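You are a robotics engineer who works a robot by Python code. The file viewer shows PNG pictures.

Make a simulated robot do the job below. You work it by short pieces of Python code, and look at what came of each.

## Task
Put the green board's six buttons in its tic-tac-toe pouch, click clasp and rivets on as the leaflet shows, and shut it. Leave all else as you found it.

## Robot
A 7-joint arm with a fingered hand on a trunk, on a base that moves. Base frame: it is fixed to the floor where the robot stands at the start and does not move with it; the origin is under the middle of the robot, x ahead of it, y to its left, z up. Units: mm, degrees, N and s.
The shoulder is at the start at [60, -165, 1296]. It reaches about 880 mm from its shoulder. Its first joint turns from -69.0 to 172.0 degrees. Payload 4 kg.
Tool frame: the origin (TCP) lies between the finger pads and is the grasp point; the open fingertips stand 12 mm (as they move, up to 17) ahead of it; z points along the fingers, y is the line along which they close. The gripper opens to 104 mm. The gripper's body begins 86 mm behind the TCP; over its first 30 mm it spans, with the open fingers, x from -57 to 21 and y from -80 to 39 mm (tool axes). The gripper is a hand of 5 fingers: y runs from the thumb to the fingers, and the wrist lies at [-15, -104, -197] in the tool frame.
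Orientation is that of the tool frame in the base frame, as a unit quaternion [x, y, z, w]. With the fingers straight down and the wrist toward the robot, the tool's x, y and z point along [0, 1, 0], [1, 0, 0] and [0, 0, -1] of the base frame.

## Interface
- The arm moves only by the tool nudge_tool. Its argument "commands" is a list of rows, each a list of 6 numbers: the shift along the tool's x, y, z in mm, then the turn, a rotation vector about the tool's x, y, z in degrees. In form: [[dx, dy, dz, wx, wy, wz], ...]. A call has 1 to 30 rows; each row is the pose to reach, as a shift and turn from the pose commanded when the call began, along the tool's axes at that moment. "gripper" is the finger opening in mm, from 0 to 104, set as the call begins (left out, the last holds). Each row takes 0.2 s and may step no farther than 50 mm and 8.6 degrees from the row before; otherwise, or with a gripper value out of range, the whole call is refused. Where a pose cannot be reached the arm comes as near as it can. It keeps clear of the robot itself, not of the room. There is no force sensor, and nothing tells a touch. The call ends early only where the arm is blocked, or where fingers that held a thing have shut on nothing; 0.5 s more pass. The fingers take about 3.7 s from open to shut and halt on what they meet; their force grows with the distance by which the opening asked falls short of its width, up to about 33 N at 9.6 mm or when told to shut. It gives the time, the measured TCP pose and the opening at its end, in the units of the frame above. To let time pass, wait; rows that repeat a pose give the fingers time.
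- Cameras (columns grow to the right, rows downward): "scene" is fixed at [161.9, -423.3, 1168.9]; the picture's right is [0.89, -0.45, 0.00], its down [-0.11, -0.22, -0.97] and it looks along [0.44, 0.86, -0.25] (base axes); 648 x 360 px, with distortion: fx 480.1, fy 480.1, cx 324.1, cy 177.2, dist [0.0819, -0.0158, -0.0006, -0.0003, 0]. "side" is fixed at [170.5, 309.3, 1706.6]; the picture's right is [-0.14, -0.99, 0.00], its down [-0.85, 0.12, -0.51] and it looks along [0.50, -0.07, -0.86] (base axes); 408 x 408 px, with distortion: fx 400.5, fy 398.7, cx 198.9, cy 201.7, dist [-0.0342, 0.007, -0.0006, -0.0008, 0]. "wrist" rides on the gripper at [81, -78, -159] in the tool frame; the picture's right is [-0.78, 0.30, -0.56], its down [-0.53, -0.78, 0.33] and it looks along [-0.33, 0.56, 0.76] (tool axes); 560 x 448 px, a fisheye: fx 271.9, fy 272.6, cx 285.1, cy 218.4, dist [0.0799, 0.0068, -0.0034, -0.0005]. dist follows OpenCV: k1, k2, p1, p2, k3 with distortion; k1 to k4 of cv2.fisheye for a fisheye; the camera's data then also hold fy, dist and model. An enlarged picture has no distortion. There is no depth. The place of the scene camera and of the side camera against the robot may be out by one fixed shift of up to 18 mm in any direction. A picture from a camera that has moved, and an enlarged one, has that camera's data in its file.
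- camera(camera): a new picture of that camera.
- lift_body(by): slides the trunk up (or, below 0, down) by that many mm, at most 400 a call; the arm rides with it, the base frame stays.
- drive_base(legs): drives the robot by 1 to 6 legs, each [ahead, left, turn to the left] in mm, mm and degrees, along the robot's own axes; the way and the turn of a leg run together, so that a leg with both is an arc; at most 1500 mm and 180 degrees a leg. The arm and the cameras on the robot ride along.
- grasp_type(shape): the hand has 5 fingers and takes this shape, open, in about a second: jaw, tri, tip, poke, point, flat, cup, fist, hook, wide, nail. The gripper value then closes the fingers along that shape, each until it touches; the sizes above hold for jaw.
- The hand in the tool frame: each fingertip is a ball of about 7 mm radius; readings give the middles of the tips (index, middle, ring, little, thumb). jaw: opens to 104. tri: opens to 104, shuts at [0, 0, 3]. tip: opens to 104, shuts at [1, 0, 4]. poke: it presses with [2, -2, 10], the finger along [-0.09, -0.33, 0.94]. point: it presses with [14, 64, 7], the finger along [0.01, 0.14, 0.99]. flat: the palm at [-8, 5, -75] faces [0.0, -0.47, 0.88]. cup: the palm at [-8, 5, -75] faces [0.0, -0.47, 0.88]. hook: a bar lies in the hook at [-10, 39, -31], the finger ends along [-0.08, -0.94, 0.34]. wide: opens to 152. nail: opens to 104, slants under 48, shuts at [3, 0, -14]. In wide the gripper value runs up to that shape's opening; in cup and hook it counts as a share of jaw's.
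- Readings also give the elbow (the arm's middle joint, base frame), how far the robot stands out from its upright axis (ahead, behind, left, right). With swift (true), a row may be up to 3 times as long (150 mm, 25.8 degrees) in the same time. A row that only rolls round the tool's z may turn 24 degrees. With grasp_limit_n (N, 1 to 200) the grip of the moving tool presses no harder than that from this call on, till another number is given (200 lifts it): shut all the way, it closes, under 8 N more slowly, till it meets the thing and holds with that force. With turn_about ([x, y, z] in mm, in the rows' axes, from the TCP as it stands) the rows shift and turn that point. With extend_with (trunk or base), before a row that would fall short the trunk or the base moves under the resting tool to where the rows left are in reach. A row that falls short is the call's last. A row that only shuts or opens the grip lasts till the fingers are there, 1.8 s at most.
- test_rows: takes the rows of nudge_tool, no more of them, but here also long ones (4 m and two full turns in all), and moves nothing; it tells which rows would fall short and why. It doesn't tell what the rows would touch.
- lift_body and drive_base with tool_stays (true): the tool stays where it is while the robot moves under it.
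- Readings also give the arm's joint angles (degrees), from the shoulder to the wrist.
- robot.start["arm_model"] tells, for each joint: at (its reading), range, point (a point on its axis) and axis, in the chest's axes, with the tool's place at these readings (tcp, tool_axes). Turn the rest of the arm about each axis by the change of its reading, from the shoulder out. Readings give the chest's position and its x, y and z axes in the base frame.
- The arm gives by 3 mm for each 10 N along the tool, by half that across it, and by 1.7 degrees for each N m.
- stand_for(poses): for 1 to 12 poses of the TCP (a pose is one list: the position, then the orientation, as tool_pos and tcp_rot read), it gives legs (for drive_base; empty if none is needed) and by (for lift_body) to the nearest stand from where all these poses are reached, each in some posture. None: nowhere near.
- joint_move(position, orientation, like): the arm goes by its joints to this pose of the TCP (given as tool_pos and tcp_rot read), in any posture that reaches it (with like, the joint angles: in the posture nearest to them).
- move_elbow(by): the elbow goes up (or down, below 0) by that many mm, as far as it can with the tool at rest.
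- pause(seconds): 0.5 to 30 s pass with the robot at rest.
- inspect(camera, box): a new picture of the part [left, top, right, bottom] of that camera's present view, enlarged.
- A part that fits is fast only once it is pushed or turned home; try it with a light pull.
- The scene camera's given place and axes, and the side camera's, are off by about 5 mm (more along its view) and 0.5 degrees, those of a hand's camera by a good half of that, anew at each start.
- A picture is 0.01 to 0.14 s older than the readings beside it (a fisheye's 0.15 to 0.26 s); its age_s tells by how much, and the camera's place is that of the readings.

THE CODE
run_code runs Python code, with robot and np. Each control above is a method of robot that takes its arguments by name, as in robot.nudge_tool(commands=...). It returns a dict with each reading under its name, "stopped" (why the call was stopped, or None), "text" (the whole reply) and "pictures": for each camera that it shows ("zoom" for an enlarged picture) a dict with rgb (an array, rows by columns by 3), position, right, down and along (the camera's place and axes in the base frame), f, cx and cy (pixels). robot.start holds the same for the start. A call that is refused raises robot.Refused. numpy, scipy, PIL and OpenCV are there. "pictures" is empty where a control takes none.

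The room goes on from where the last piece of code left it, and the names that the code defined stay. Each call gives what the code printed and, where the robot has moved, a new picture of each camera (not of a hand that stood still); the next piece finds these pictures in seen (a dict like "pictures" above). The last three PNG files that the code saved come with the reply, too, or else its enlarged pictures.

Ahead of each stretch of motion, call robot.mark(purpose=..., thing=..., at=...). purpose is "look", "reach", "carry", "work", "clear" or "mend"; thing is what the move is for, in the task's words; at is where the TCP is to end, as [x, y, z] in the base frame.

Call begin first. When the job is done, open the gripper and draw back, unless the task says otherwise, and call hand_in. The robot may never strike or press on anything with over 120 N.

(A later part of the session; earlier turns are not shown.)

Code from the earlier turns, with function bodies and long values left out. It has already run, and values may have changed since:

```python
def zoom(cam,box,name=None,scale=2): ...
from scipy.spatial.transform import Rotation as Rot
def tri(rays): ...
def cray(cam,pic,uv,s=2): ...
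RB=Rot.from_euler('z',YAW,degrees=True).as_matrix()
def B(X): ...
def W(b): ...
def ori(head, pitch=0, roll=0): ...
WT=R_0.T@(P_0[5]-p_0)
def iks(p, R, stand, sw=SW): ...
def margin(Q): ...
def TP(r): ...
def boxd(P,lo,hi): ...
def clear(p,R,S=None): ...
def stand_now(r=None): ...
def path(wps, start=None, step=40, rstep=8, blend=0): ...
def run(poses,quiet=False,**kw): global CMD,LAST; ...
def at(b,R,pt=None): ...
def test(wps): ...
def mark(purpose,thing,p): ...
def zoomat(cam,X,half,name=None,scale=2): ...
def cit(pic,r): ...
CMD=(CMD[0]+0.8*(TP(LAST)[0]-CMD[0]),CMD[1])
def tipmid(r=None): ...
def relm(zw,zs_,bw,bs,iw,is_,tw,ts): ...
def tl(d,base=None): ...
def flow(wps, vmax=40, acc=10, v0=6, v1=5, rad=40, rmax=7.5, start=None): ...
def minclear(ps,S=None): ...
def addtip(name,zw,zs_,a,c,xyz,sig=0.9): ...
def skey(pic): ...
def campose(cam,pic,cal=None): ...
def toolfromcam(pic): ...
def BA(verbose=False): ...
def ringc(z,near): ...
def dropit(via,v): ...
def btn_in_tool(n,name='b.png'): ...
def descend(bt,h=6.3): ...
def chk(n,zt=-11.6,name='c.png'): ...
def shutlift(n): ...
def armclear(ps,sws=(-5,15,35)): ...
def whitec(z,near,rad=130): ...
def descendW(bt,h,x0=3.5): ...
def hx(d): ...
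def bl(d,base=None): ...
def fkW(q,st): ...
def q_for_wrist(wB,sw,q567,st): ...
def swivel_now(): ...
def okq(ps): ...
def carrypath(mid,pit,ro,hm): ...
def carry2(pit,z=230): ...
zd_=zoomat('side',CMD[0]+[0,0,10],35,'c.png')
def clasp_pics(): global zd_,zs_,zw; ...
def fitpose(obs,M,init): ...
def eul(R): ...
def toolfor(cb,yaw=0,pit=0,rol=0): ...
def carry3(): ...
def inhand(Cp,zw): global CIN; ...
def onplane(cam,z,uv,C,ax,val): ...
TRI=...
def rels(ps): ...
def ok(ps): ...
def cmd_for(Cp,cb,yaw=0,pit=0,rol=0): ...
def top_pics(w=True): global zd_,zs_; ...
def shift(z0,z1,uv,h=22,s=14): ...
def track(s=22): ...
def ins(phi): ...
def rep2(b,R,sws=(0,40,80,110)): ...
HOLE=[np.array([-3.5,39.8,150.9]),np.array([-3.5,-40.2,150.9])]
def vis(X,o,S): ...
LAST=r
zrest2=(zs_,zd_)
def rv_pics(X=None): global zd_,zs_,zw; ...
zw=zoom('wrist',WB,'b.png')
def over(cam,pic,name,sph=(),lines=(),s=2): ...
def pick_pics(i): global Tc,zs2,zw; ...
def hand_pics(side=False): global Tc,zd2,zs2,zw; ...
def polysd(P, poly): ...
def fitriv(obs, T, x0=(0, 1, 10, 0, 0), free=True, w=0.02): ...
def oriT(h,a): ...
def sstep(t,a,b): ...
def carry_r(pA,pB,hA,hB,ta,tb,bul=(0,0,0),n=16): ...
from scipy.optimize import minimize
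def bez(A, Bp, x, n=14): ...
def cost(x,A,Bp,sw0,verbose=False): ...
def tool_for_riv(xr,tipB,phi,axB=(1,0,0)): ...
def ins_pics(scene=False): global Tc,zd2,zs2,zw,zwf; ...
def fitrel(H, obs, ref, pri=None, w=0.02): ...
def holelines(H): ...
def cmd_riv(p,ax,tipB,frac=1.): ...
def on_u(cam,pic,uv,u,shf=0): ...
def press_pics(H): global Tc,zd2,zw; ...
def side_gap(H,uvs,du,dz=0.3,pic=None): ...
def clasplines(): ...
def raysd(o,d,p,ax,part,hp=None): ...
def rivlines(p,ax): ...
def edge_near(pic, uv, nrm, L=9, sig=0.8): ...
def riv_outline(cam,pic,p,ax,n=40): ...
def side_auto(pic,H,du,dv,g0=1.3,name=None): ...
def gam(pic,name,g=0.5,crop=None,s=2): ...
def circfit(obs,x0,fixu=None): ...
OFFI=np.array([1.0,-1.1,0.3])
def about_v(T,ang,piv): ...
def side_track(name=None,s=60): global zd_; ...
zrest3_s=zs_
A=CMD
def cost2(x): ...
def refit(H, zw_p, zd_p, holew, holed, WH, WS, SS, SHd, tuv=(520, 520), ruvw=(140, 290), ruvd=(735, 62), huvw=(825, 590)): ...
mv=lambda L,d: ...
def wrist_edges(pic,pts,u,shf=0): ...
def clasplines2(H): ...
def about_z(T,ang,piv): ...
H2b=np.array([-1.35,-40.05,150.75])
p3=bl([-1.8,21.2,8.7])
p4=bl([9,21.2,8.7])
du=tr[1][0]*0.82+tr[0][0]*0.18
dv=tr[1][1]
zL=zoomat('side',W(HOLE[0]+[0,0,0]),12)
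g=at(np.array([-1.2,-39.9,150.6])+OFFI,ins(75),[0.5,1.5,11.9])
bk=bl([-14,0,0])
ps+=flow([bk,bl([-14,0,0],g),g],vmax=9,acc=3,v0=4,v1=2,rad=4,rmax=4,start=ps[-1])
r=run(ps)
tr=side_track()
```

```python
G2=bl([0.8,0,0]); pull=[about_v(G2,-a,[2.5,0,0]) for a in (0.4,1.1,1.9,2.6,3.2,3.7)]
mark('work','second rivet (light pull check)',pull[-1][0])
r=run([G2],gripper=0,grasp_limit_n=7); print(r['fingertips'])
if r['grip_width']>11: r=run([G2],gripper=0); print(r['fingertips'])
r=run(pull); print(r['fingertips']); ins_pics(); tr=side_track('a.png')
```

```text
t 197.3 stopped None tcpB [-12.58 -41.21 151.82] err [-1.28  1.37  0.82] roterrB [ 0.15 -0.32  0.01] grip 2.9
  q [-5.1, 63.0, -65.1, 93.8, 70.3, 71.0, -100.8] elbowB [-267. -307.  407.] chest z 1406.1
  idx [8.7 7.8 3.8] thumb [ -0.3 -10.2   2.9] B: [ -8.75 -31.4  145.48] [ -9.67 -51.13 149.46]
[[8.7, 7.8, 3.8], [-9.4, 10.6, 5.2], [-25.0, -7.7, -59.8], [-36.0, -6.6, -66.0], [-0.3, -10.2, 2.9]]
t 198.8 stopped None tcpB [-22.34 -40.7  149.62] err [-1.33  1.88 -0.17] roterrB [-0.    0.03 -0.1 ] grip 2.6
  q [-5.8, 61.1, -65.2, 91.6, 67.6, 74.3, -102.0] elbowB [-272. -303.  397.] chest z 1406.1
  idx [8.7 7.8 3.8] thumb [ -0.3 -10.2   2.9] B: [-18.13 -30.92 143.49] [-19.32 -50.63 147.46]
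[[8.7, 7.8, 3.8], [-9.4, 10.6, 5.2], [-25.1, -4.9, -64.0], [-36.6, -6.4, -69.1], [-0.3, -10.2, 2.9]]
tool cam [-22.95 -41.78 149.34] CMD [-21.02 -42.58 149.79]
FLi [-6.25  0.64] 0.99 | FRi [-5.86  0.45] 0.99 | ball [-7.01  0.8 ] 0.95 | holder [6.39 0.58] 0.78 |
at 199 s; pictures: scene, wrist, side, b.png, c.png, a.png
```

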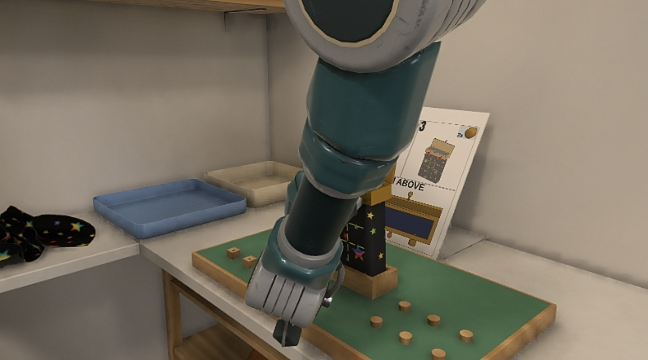

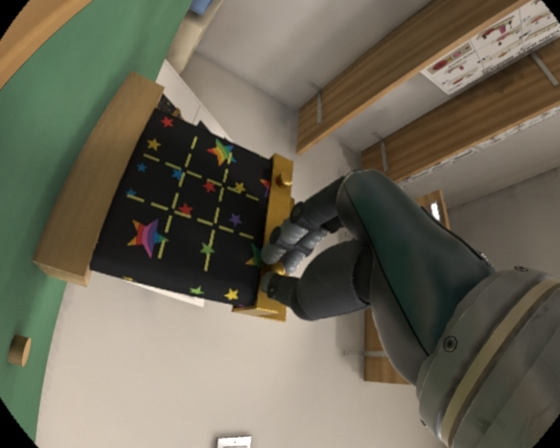

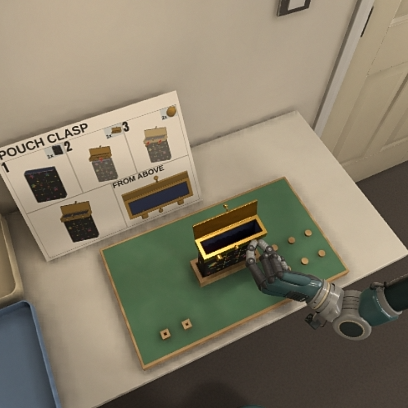

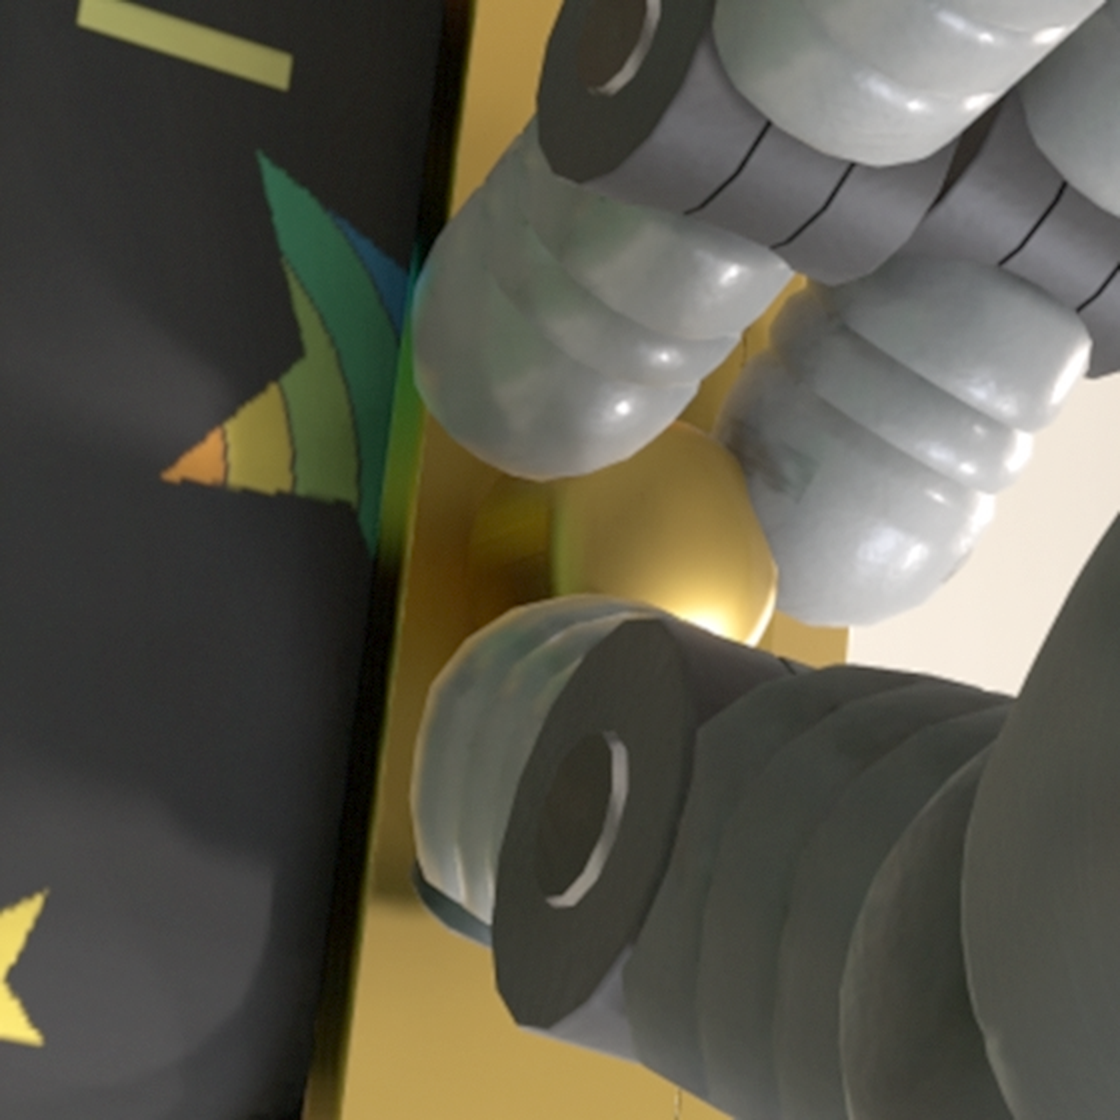

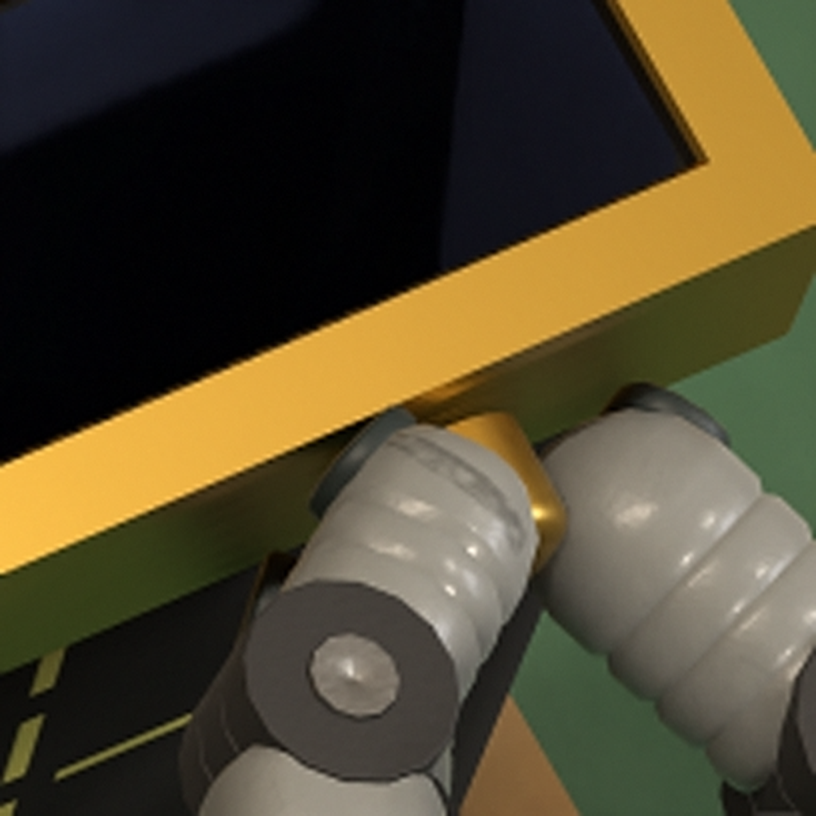

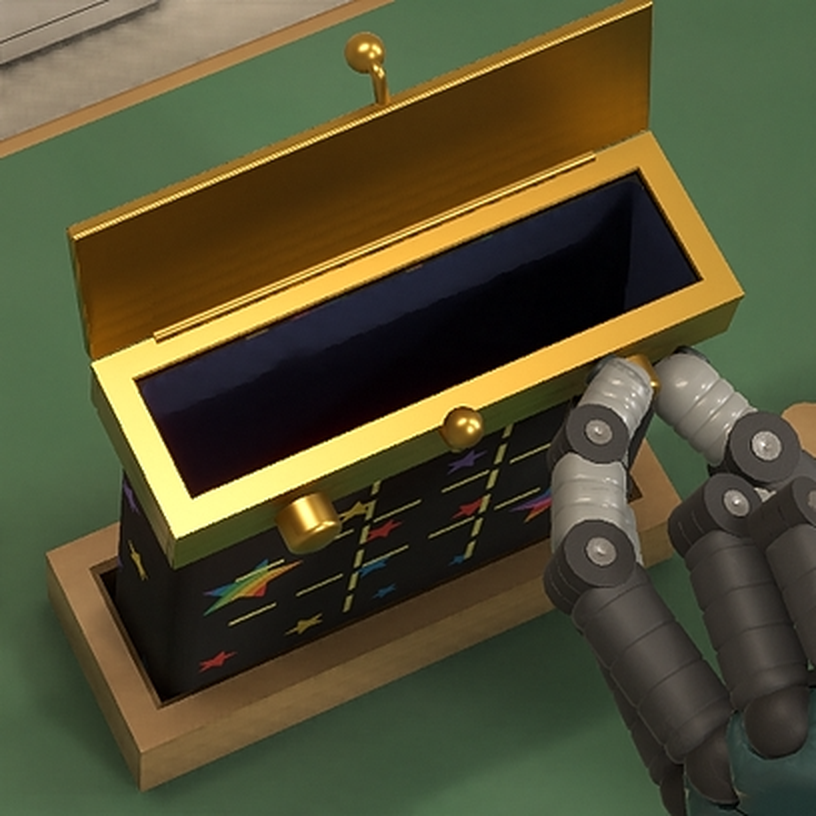

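```python
zw_r=zw
def pull_to(angs):
    r=run([about_v(G2,-a,[2.5,0,0]) for a in angs]); ins_pics(); tr=side_track(s=90); du=tr[1][0]*0.82+tr[0][0]*0.18
    exp=3.54-(162.4*np.sin(np.radians(angs[-1]))); print('du',du,'free would be about',exp+1.0,'lag',du-exp-1.0,'star',shift(zw_r,zw,(280,190),36,40)[0],'head',shift(zw_r,zw,(745,610),24,30)[0]); return du-exp-1.0
lag=pull_to([4.2,4.7,5.1,5.4])
```

```text
t 200.1 stopped None tcpB [-26.46 -41.55 148.92] err [-1.01  1.02 -0.11] roterrB [ 0.16 -0.12 -0.06] grip 0.0
  q [-6.1, 60.0, -65.3, 90.0, 66.1, 76.1, -102.2] elbowB [-278. -299.  394.] chest z 1406.1
  idx [9.6 6.2 4.1] thumb [ 0.2 -6.   2.6] B: [-21.63 -33.07 141.7 ] [-23.71 -47.3  147.41]
tool cam [-27.25 -40.67 147.86] CMD [-25.45 -42.58 149.03]
FLi [3.4 0.2] 0.99 | FRi [3.54 0.21] 0.99 | ball [3.47 0.17] 0.99 | holder [9.55 5.72] 0.86 | 
du 3.517862780046282 free would be about -10.743190082926727 lag 14.26105286297301 star [40 40] head [-16.67  30.  ]
at 200 s; pictures: scene, wrist, side, b.png, c.png
```

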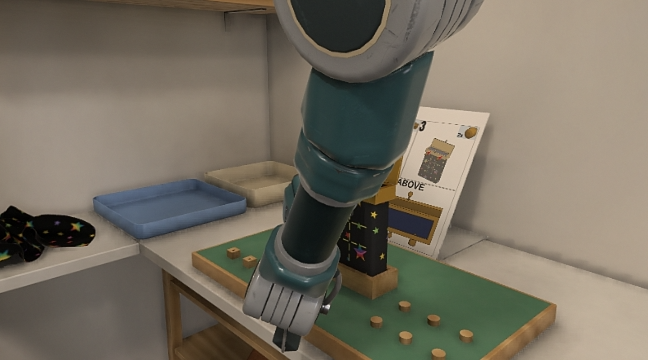

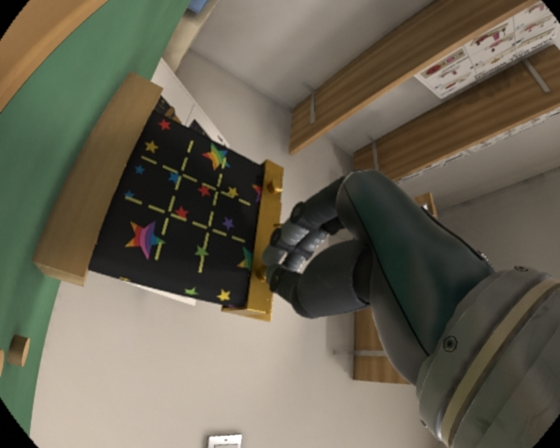

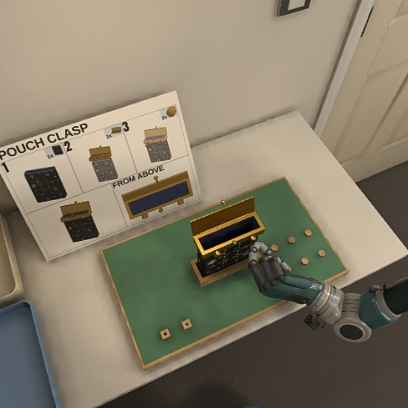

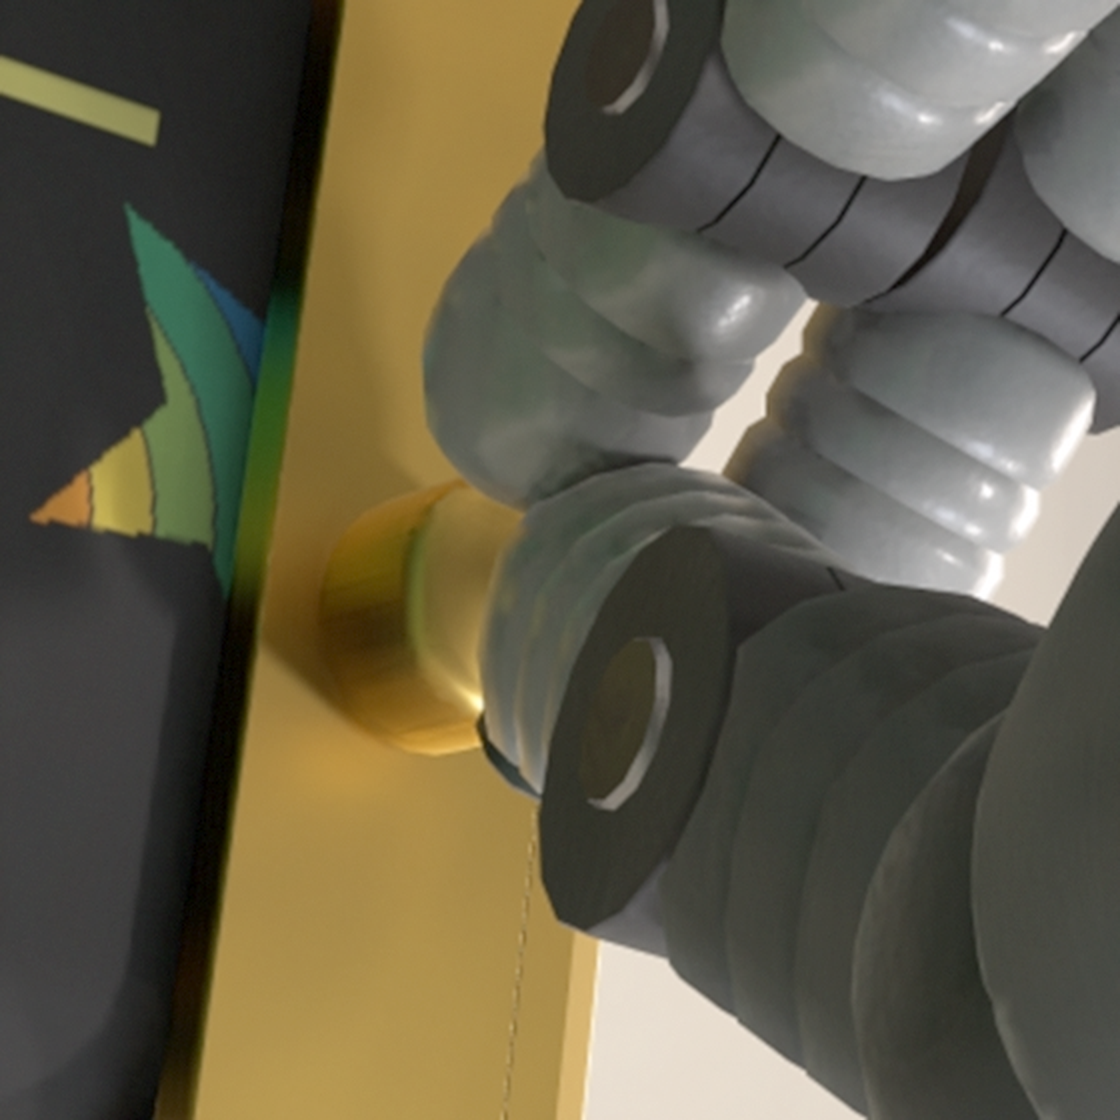

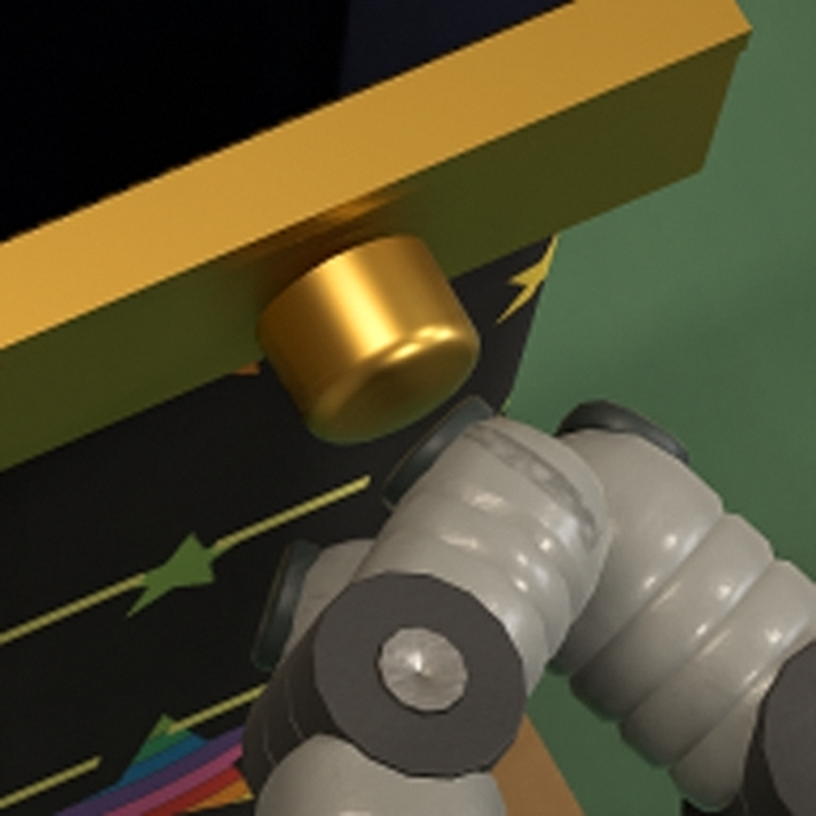

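```python
side_auto(zd2,HOLE[1],3.5,0.2,1.2); zL=zoomat('side',W(HOLE[0]),12); side_auto(zL,HOLE[0],3.4,0.2,1.2)
def on_v(cam,pic,uv,v):
    o,d=cray(cam,pic,uv); o=B(o); d=RB.T@d; return o+d*(v-o[1])/d[1]
for k,uv in dict(bin=(1073,466),bout=(1088,466),tin=(1130,190),tout=(1143,192),framebacktop=(1072,475),framefronttop=(885,524)).items(): print(k,on_v('scene',zrest3_s,uv,-70))
print('hinge rod',on_v('scene',zrest3_s,(994,443),-55)); X,e=tri([cray('scene',zrest3_s,(870,91)),cray('side',zd_,(340,16))]); print('lid ball',B(X),e)
st=stand_now(); sws=np.arange(40,170,1.); Q,E=iks(*TP(LAST),st,np.radians(sws)); swv=sws[np.argmin(np.linalg.norm(Q[0][:,:3]-np.array(LAST['joint angles'][:3]),axis=1))]; print(swv)
for h in (60,90,120,150,180,270):
    for b in ([80,-48,200],[18,-48,178]):
        print(h,b,[iks(W(b),ori(h),st,np.radians([s]))[0][0][0][3:].round(0) for s in (80,110,135)])
```

```text
face u [-0.26 -0.32] gap, v, yaw [ 1.27 -0.08 -0.5 ] n 40 rms 0.058 mean 0.022
face u [-0.09 -0.15] gap, v, yaw [ 1.27 -0.12 -0.78] n 40 rms 0.036 mean 0.027
bin [ 44.71 -70.   163.53]
bout [ 48.44 -70.   162.85]
tin [ 55.81 -70.   205.67]
tout [ 59.09 -70.   204.89]
framebacktop [ 44.56 -70.   162.11]
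framefronttop [  0.58 -70.   162.7 ]
hinge rod [ 43.69 -55.   164.41]
lid ball [ 68.58  -5.19 210.35] [0.3, 0.3]
134.0
60 [80, -48, 200] [array([ 99., -95.,  50., 147.]), array([ 99., -73.,  27., 144.]), array([ 99., -18.,  12., 103.])]
60 [18, -48, 178] [array([ 109., -102.,   48.,  151.]), array([109., -89.,  23., 155.]), array([109., -31.,   4., 110.])]
90 [80, -48, 200] [array([ 86., -77.,  66., 110.]), array([ 86., -49.,  47.,  98.]), array([ 86., -15.,  38.,  76.])]
90 [18, -48, 178] [array([ 98., -82.,  63., 113.]), array([ 98., -57.,  41., 103.]), array([ 98., -19.,  29.,  76.])]
120 [80, -48, 200] [array([ 74., -73.,  84.,  82.]), array([ 74., -47.,  68.,  73.]), array([ 74., -21.,  60.,  59.])]
120 [18, -48, 178] [array([ 88., -76.,  80.,  87.]), array([ 88., -52.,  61.,  77.]), array([ 88., -25.,  50.,  60.])]
150 [80, -48, 200] [array([ 66., -77., 100.,  58.]), array([ 66., -52.,  85.,  51.]), array([ 66., -30.,  76.,  41.])]
150 [18, -48, 178] [array([ 82., -79.,  96.,  65.]), array([ 82., -56.,  77.,  57.]), array([ 82., -34.,  65.,  44.])]
180 [80, -48, 200] [array([ 65., -88., 111.,  36.]), array([ 65., -63.,  95.,  31.]), array([ 65., -42.,  84.,  23.])]
180 [18, -48, 178] [array([ 81., -88., 107.,  43.]), array([ 81., -66.,  88.,  39.]), array([ 81., -45.,  74.,  29.])]
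270 [80, -48, 200] [array([  95., -132.,  115.,  -32.]), array([  95., -109.,   95.,  -21.]), array([ 95., -93.,  77., -17.])]
270 [18, -48, 178] [array([ 106., -133.,  116.,  -24.]), array([ 106., -112.,   95.,  -10.]), array([106., -98.,  75.,  -5.])]
at 200 s; pictures: 607_zoom.png
```

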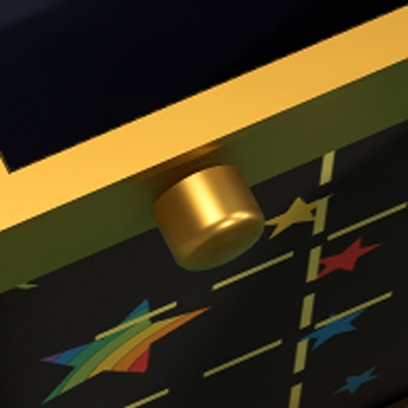

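```python
RL=ori(120); HG=np.array([43.7,0,163.8]); IDX=np.array([9.6,6.2,4.1]); VL=-46
def lidframe(th): t=np.radians(th); return np.array([-np.cos(t),0,np.sin(t)]),np.array([np.sin(t),0,np.cos(t)])  # along lid, outward normal
def lid_pose(th,r=35,off=7): a,n_=lidframe(th); return at(HG+[0,VL,0]+a*r+n_*(3.6+off),RL,IDX)
def lid_dist(T,th):
    a,n_=lidframe(th); P=B(T[0]+TRI[:,:3]@T[1].T)-HG; L=np.c_[P@a,P[:,1],P@n_]
    d=boxd(L,[0,-70,0.4],[43.7,70,3.8])-TRI[:,3]; db=np.linalg.norm(L-[51,-5.2,11.5],axis=1)-4.5-TRI[:,3]; return d.min(),db.min(),d.argmin()
def pushed(T):
    for th in np.arange(105,-10,-1.):
        d=lid_dist(T,th)
        if all(min(lid_dist(T,t2)[:2])>0 for t2 in np.arange(th,max(th-60,-10),-4.)): return th,round(d[1],1),d[2]
print((B(X)-HG)@np.array(lidframe(105)).T)
for th in (128,120,110,100,80,60,40,20,10,0): print(th,B(lid_pose(th)[0]).round(1),pushed(lid_pose(th)))
s0_=lid_pose(118,37,12); print(B(s0_[0]),lid_dist(s0_,105)); top_=bl([-6,0,48],s0_)
def cost3(x,verbose=False):
    wp=bez(A,top_,x,12); al=[A]+wp
    L=sum(np.hypot(np.linalg.norm(a[0]-b[0])/30,np.degrees(Rot.from_matrix(a[1].T@b[1]).magnitude())/7.5)**2 for a,b in zip(al[:-1],al[1:])); c=np.sqrt(L*12); Qs=[]
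    for i,(p,R) in enumerate(wp):
        t=(i+1)/12; Q,_=iks(p,R,st,np.radians([swv+(95-swv)*t,swv+(135-swv)*t])); Qs.append(Q[0])
        c+=0.02*(np.maximum(30-Q[0][:,5],0)**2).sum()+0.02*(np.maximum(8-margin(Q[0]),0)**2).sum()+0.05*max(0,min(25,8+6*i)-min(clear(p,R,TRI).values()))**2
    Qs=np.array(Qs); c+=0.001*(np.diff(Qs[:,:,4],axis=0)**2).sum()
    if verbose: print(np.sqrt(L*12)); print(Qs[:,:,4:].round(0).reshape(12,-1))
    return c
A=CMD; s=minimize(cost3,np.r_[-14,0,10,-6,0,12,0,0,0,0,0,0.],method='L-BFGS-B',options=dict(maxiter=30,eps=0.05)); X4=s.x; print(X4); cost3(X4,True)
wp=bez(A,top_,X4,14)
for p,R in wp[::2]+wp[-1:]: print(B(p).round(0),'z',(RB.T@R[:,2]).round(2),'wrist',B(p+R@WT).round(0),'cam',B(p+R@[81,-78,-159]).round(0),'elbow',B(iks(p,R,st,np.radians([115.]))[1][0]).round(0),round(min(clear(p,R,TRI).values()),1))
```

```text
[51.4  11.98]
128 [ 85.  -46.6 189. ] (np.float64(104.0), np.float64(1.2), np.int64(42))
120 [ 81.8 -46.6 192.9] (np.float64(102.0), np.float64(2.2), np.int64(42))
110 [ 77.  -46.6 197.2] (np.float64(96.0), np.float64(3.9), np.int64(43))
100 [ 71.6 -46.6 200.5] (np.float64(90.0), np.float64(5.2), np.int64(43))
80 [ 59.5 -46.6 204.2] (np.float64(77.0), np.float64(6.9), np.int64(45))
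60 [ 46.8 -46.6 203.5] (np.float64(61.0), np.float64(8.8), np.int64(47))
40 [ 35.1 -46.6 198.5] (np.float64(40.0), np.float64(14.2), np.int64(47))
20 [ 25.9 -46.6 189.8] (np.float64(20.0), np.float64(18.5), np.int64(47))
10 [ 22.5 -46.6 184.4] (np.float64(10.0), np.float64(20.5), np.int64(47))
0 [ 20.1 -46.6 178.5] (np.float64(-4.0), np.float64(24.8), np.int64(67))
[ 86.26 -46.57 193.25] (np.float64(2.6262881919038428), np.float64(4.237038761257931), np.int64(42))
[  -2.67    3.73    5.72  -72.83  -70.48  -51.4    16.85    4.4    14.03  -34.51 -106.73   51.68]
30.771214870949485
[[  67.   67.  -99.   69.   69. -100.]
 [  58.   60.  -91.   64.   65.  -94.]
 [  43.   58.  -77.   52.   64.  -83.]
 [  26.   62.  -62.   39.   68.  -71.]
 [  13.   71.  -50.   29.   75.  -61.]
 [   5.   80.  -41.   23.   82.  -53.]
 [  -2.   85.  -34.   19.   87.  -46.]
 [  -8.   83.  -26.   16.   84.  -41.]
 [ -15.   73.  -15.   15.   73.  -34.]
 [ -26.   57.    6.   14.   55.  -22.]
 [ -48.   51.   48.    3.   40.   11.]
 [ -58.   78.   82.  -20.   61.   61.]]
[-26. -44. 157.] z [ 1.   -0.   -0.02] wrist [-223. -148.  147.] cam [-186.  -97.   61.] elbow [-352. -316.  388.] 11.8
[-47. -74. 152.] z [ 1.    0.03 -0.1 ] wrist [-243. -184.  152.] cam [-214. -127.   66.] elbow [-407. -317.  393.] 32.6
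[ -83. -122.  131.] z [ 0.99  0.1  -0.07] wrist [-271. -243.  119.] cam [-244. -179.   38.] elbow [-455. -293.  377.] 82.9
[-114. -170.  109.] z [ 0.98  0.18 -0.05] wrist [-291. -305.   87.] cam [-269. -234.   11.] elbow [-459. -276.  359.] 138.3
[-122. -197.  102.] z [ 0.95  0.29 -0.14] wrist [-284. -350.   96.] cam [-278. -278.   18.] elbow [-447. -286.  365.] 162.8
[ -88. -184.  123.] z [ 0.81  0.38 -0.44] wrist [-218. -356.  183.] cam [-244. -298.   97.] elbow [-424. -333.  427.] 126.1
[   5. -111.  188.] z [ 0.37  0.27 -0.89] wrist [ -20. -257.  355.] cam [ -98. -246.  283.] elbow [-258. -355.  547.] 32.2
[ 80. -47. 241.] z [-0. -0. -1.] wrist [ 145. -130.  438.] cam [  49. -155.  400.] elbow [-110. -258.  583.] 26.4
at 200 s; pictures: none, as the robot has not moved
```

```python
rv=Rot.from_matrix(A[1].T@RL).as_rotvec(); print(np.degrees(np.linalg.norm(rv)))
Rf=lambda f,e=(0,0,0):RB@Rot.from_rotvec(np.radians(np.array(e,float))*np.sin(np.pi*f)).as_matrix()@RB.T@A[1]@Rot.from_rotvec(rv*f).as_matrix()
for e in [(0,0,0),(10,0,15),(20,0,20)]:
    wp=[(W([-38,-46,172]),Rf(0.15,e)),(W([-32,-50,205]),Rf(0.35,e)),(W([-8,-52,232]),Rf(0.55,e)),(W([35,-50,245]),Rf(0.8,e)),top_,s0_]
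    ps=flow(wp,vmax=30,acc=8,rad=15,v1=4); print(e,len(ps),{k:v for k,v in minclear(ps[2:-3],TRI).items() if v<60},ok(ps))
    for sw in (95,115,135): print('  ',sw,' '.join('%d/%d'%tuple(iks(p,R,st,np.radians([sw]))[0][0][0][4:6]) for p,R in ps))
```

```text
103.10716354086449
would fall short: row 17, 18, 19 (row 17: joint 1 at its end (1 is at the shoulder); short by 8.0 mm and 0.0 degrees; another posture of the arm reaches the last pose; with extend_with the robot looks for a place from which the rows are in reach)
fingertips at the last pose, as now bent (base frame): [[579.0, 176.0, 1017.0], [592.0, 188.0, 1017.0], [612.0, 191.0, 1078.0], [620.0, 199.0, 1084.0], [594.0, 174.0, 1018.0]]
(0, 0, 0) 19 {'pouch': 22.7, 'clasp': 20.6, 'lid': 15.1, 'ball': 33.4, 'lball': 20.7} False
   95 28/52 26/47 22/39 15/30 6/21 -13/15 -43/13 -65/17 -72/24 -73/31 -70/39 -67/47 -64/55 -61/64 -59/73 -58/77 -59/76 -59/76 -60/76
   115 49/61 48/56 47/48 47/38 49/29 49/21 43/14 19/8 -24/10 -42/16 -46/24 -45/33 -44/42 -42/52 -40/62 -40/67 -41/67 -41/66 -41/66
   135 66/74 66/69 66/62 67/53 70/44 73/37 75/29 73/22 60/17 34/14 6/18 -7/25 -14/34 -17/44 -19/55 -19/61 -20/60 -20/60 -20/60
(10, 0, 15) 20 {'pouch': 21.1, 'clasp': 19.1, 'lid': 15.1, 'ball': 32.7, 'lball': 20.6} True
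   95 27/53 23/49 16/45 6/41 -3/38 -13/37 -22/38 -29/39 -36/41 -41/45 -47/48 -51/52 -53/57 -55/62 -56/68 -57/74 -58/77 -59/76 -59/76 -60/76
   115 48/62 45/58 40/52 33/46 27/41 19/38 10/36 2/35 -5/35 -13/37 -21/38 -27/41 -32/46 -35/51 -38/57 -39/64 -40/67 -41/67 -41/66 -41/66
   135 65/74 63/70 59/64 55/57 50/51 46/47 39/43 34/40 27/38 19/38 11/37 3/38 -4/41 -10/45 -14/51 -18/57 -19/61 -20/60 -20/60 -20/60
(20, 0, 20) 21 {'pouch': 20.4, 'clasp': 18.4, 'lid': 15.5, 'ball': 32.2, 'lball': 21.0} True
   95 27/53 23/51 16/48 6/47 -1/46 -8/47 -14/50 -19/52 -24/53 -28/56 -33/56 -38/57 -43/60 -47/63 -51/66 -54/70 -56/74 -58/77 -59/76 -59/76 -60/76
   115 48/62 45/59 39/55 31/52 24/49 17/48 11/49 5/50 0/50 -5/51 -10/51 -16/50 -21/51 -27/54 -31/56 -35/60 -38/65 -40/67 -41/67 -41/66 -41/66
   135 65/74 62/71 58/67 52/62 46/58 40/56 34/56 29/54 24/53 19/53 14/51 9/49 3/49 -2/50 -8/51 -13/54 -17/58 -19/61 -20/60 -20/60 -20/60
at 200 s; pictures: scene, wrist, side
```

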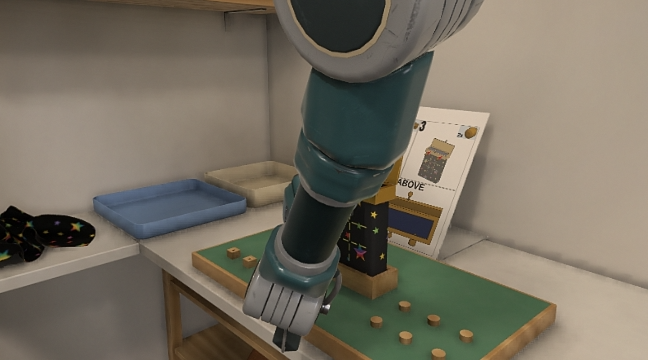

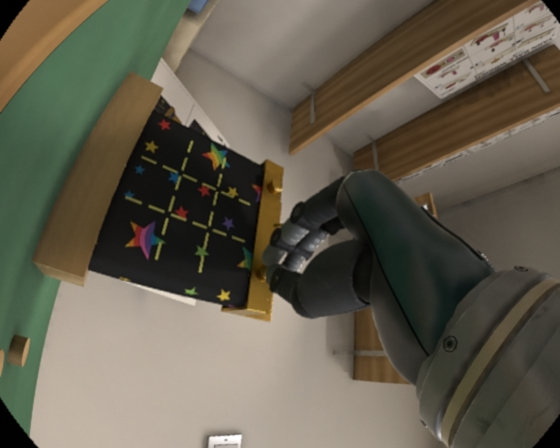

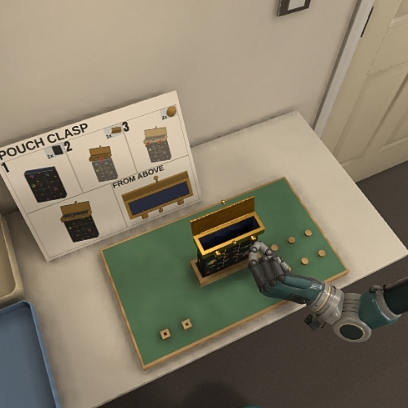

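```python
VL=-50; OFL=np.array([1.3,-1.2,0]); lp=lambda *a:bl(OFL,lid_pose(*a))
s0_=bl([2,0,2],lp(118,37,12)); top_=bl([0,0,46],s0_); e=(13,0,17)
wp=[(W([-38,-46,172]),Rf(0.15,e)),(W([-32,-50,205]),Rf(0.35,e)),(W([-8,-52,232]),Rf(0.55,e)),(W([40,-52,247]),Rf(0.8,e)),top_,s0_]
ps=flow(wp,vmax=30,acc=8,rad=18,v1=4); arc=[lp(th,36) for th in (122,114,105,95,85,75,65,55,45,36,28,22)]
print([tuple(np.round(lid_dist(T,105)[:2])) for T in ps[-7:]],minclear(ps,TRI)['leaf'],armclear(ps,(95,115,135)))
if ok(ps+arc[1::2]+[lp(5,36),bl([0,0,-8],lp(0,36))]):
    mark('reach','clasp lid',s0_[0]); r=run(ps,grasp_limit_n=200); print(r['fingertips'])
    zi1=zoomat('wrist',W([8,-40,151]),35); gam(zi1,'a.png',0.6); zi2=zoomat('wrist',W([8,40,151]),35); gam(zi2,'b.png',0.6); zi3=zoomat('wrist',W([22,-66,120]),50); gam(zi3,'c.png',0.6)
```

```text
[(np.float64(28.0), np.float64(39.0)), (np.float64(26.0), np.float64(36.0)), (np.float64(28.0), np.float64(38.0)), (np.float64(21.0), np.float64(32.0)), (np.float64(12.0), np.float64(20.0)), (np.float64(7.0), np.float64(13.0)), (np.float64(6.0), np.float64(10.0))] 199.8 {'pouch': 184, 'holder': 189, 'rv1': 319, 'rv2': 275, 'rest': 228, 'clasp': 181, 'lid': 167, 'ball': 208, 'lball': 179, 'riv': 227, 'leaf': 226, 'table': 71}
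t 200.4 stopped stopped in row 1: the held thing left the tool; the commanded pose is now the measured one tcpB [-26.34 -41.49 149.02] err [-115.89   10.28  -46.23] roterrB [ 37.38 -90.06 -34.05] grip 0.0
  q [-6.1, 60.0, -65.3, 90.1, 66.1, 76.1, -102.2] elbowB [-274. -302.  394.] chest z 1406.1
  idx [7.9 3.9 4.7] thumb [ 0.5 -4.2  2. ] B: [-21.02 -35.67 142.89] [-24.2  -45.41 147.63]
clock: 200.4
tool_pos: [481.5, 150.2, 976.8]
tcp_rot: [-0.008, 0.672, 0.202, 0.712]
grip_width: 0.0
shape: tri
fingertips: [[7.9, 3.9, 4.7], [-7.9, 3.4, 2.9], [-24.6, -7.2, -56.7], [-36.2, -8.1, -61.9], [0.5, -4.2, 2.0]]
joint angles: [-6.1, 60.0, -65.3, 90.1, 66.1, 76.1, -102.2]
elbow: [318.3, -170.1, 1221.9]
joints allow a turn about the tool's z of: [300.0, -50.0]
trunk travel left (down, up): [-901.0, 9.0]
robot x, y, heading: [1.2, 160.1, 37.3]
stands out: [391.0, 240.0, 240.0, 527.0]
chest position: [6.9, 155.6, 1406.1]
chest axes: [[0.7934, 0.6087, -0.0005], [-0.6087, 0.7934, 0.0034], [0.0025, -0.0024, 1.0]]
stopped in row 1: the held thing left the tool; the commanded pose is now the measured one
Traceback (most recent call last):
  File "code154", line 7, in <module>
    mark('reach','clasp lid',s0_[0]); r=run(ps,grasp_limit_n=200); print(r['fingertips'])
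                                        ~~~^^^^^^^^^^^^^^^^^^^^^^
  File "code18", line 35, in run
    print(r['text']); CMD=T; raise RuntimeError('stopped')
                             ^^^^^^^^^^^^^^^^^^^^^^^^^^^^^
RuntimeError: stopped
at 200 s; pictures: scene, wrist, side
```

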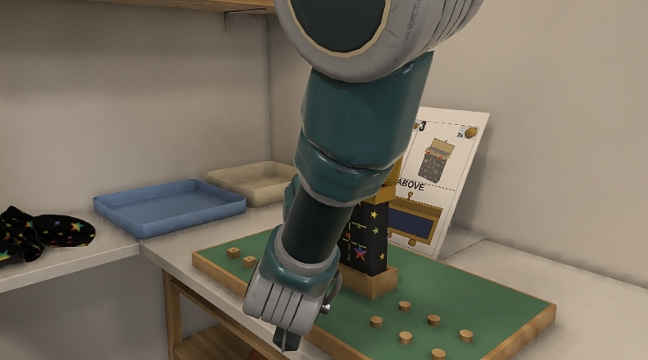

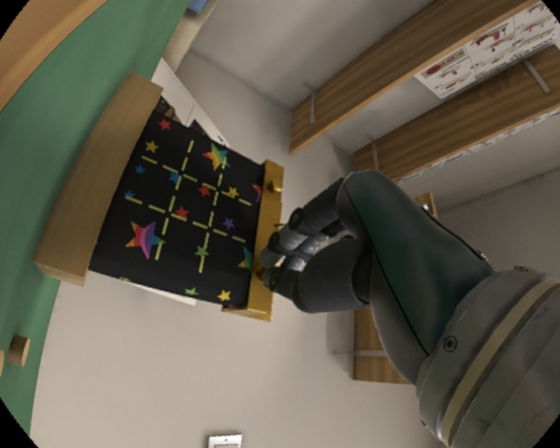

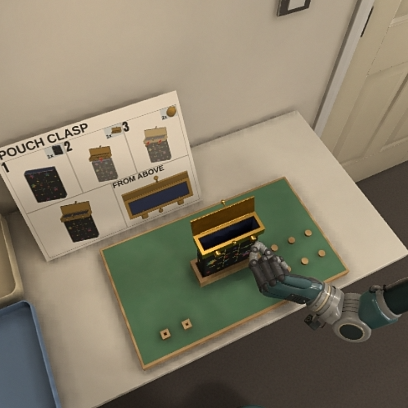

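```python
OFL=np.array([0.4,-0.1,0]); s0_=bl([2,0,2],lp(118,37,12)); top_=bl([0,0,46],s0_)
ps=flow(wp[:4]+[top_,s0_],vmax=30,acc=8,rad=18,v1=4)
mark('reach','clasp lid',s0_[0]); r=run(ps,gripper=3); print(r['fingertips'])
zi1=zoomat('wrist',W([8,-40,151]),35); gam(zi1,'a.png',0.6); zs_=zoom('scene',[283,135,419,211],'b.png'); zi3=zoomat('wrist',W([22,-20,140]),80); gam(zi3,'c.png',0.6)
```

```text
t 205.7 stopped None tcpB [ 89.79 -49.6  194.72] err [ 1.13  1.07 -0.53] roterrB [-0.01  0.11  0.07] grip 3.5
  q [40.0, 59.2, -45.2, 72.0, -75.1, 86.6, 81.8] elbowB [-145. -249.  444.] chest z 1406.7
  idx [8.2 8.  3.8] thumb [ 0.3 -9.8  2.6] B: [ 78.67 -46.79 190.94] [ 94.43 -58.23 192.11]
[[8.2, 8.0, 3.8], [-8.8, 9.8, 4.2], [-25.1, -6.8, -55.7], [-36.2, -8.1, -61.9], [0.3, -9.8, 2.6]]
at 206 s; pictures: scene, wrist, side, a.png, b.png, c.png
```

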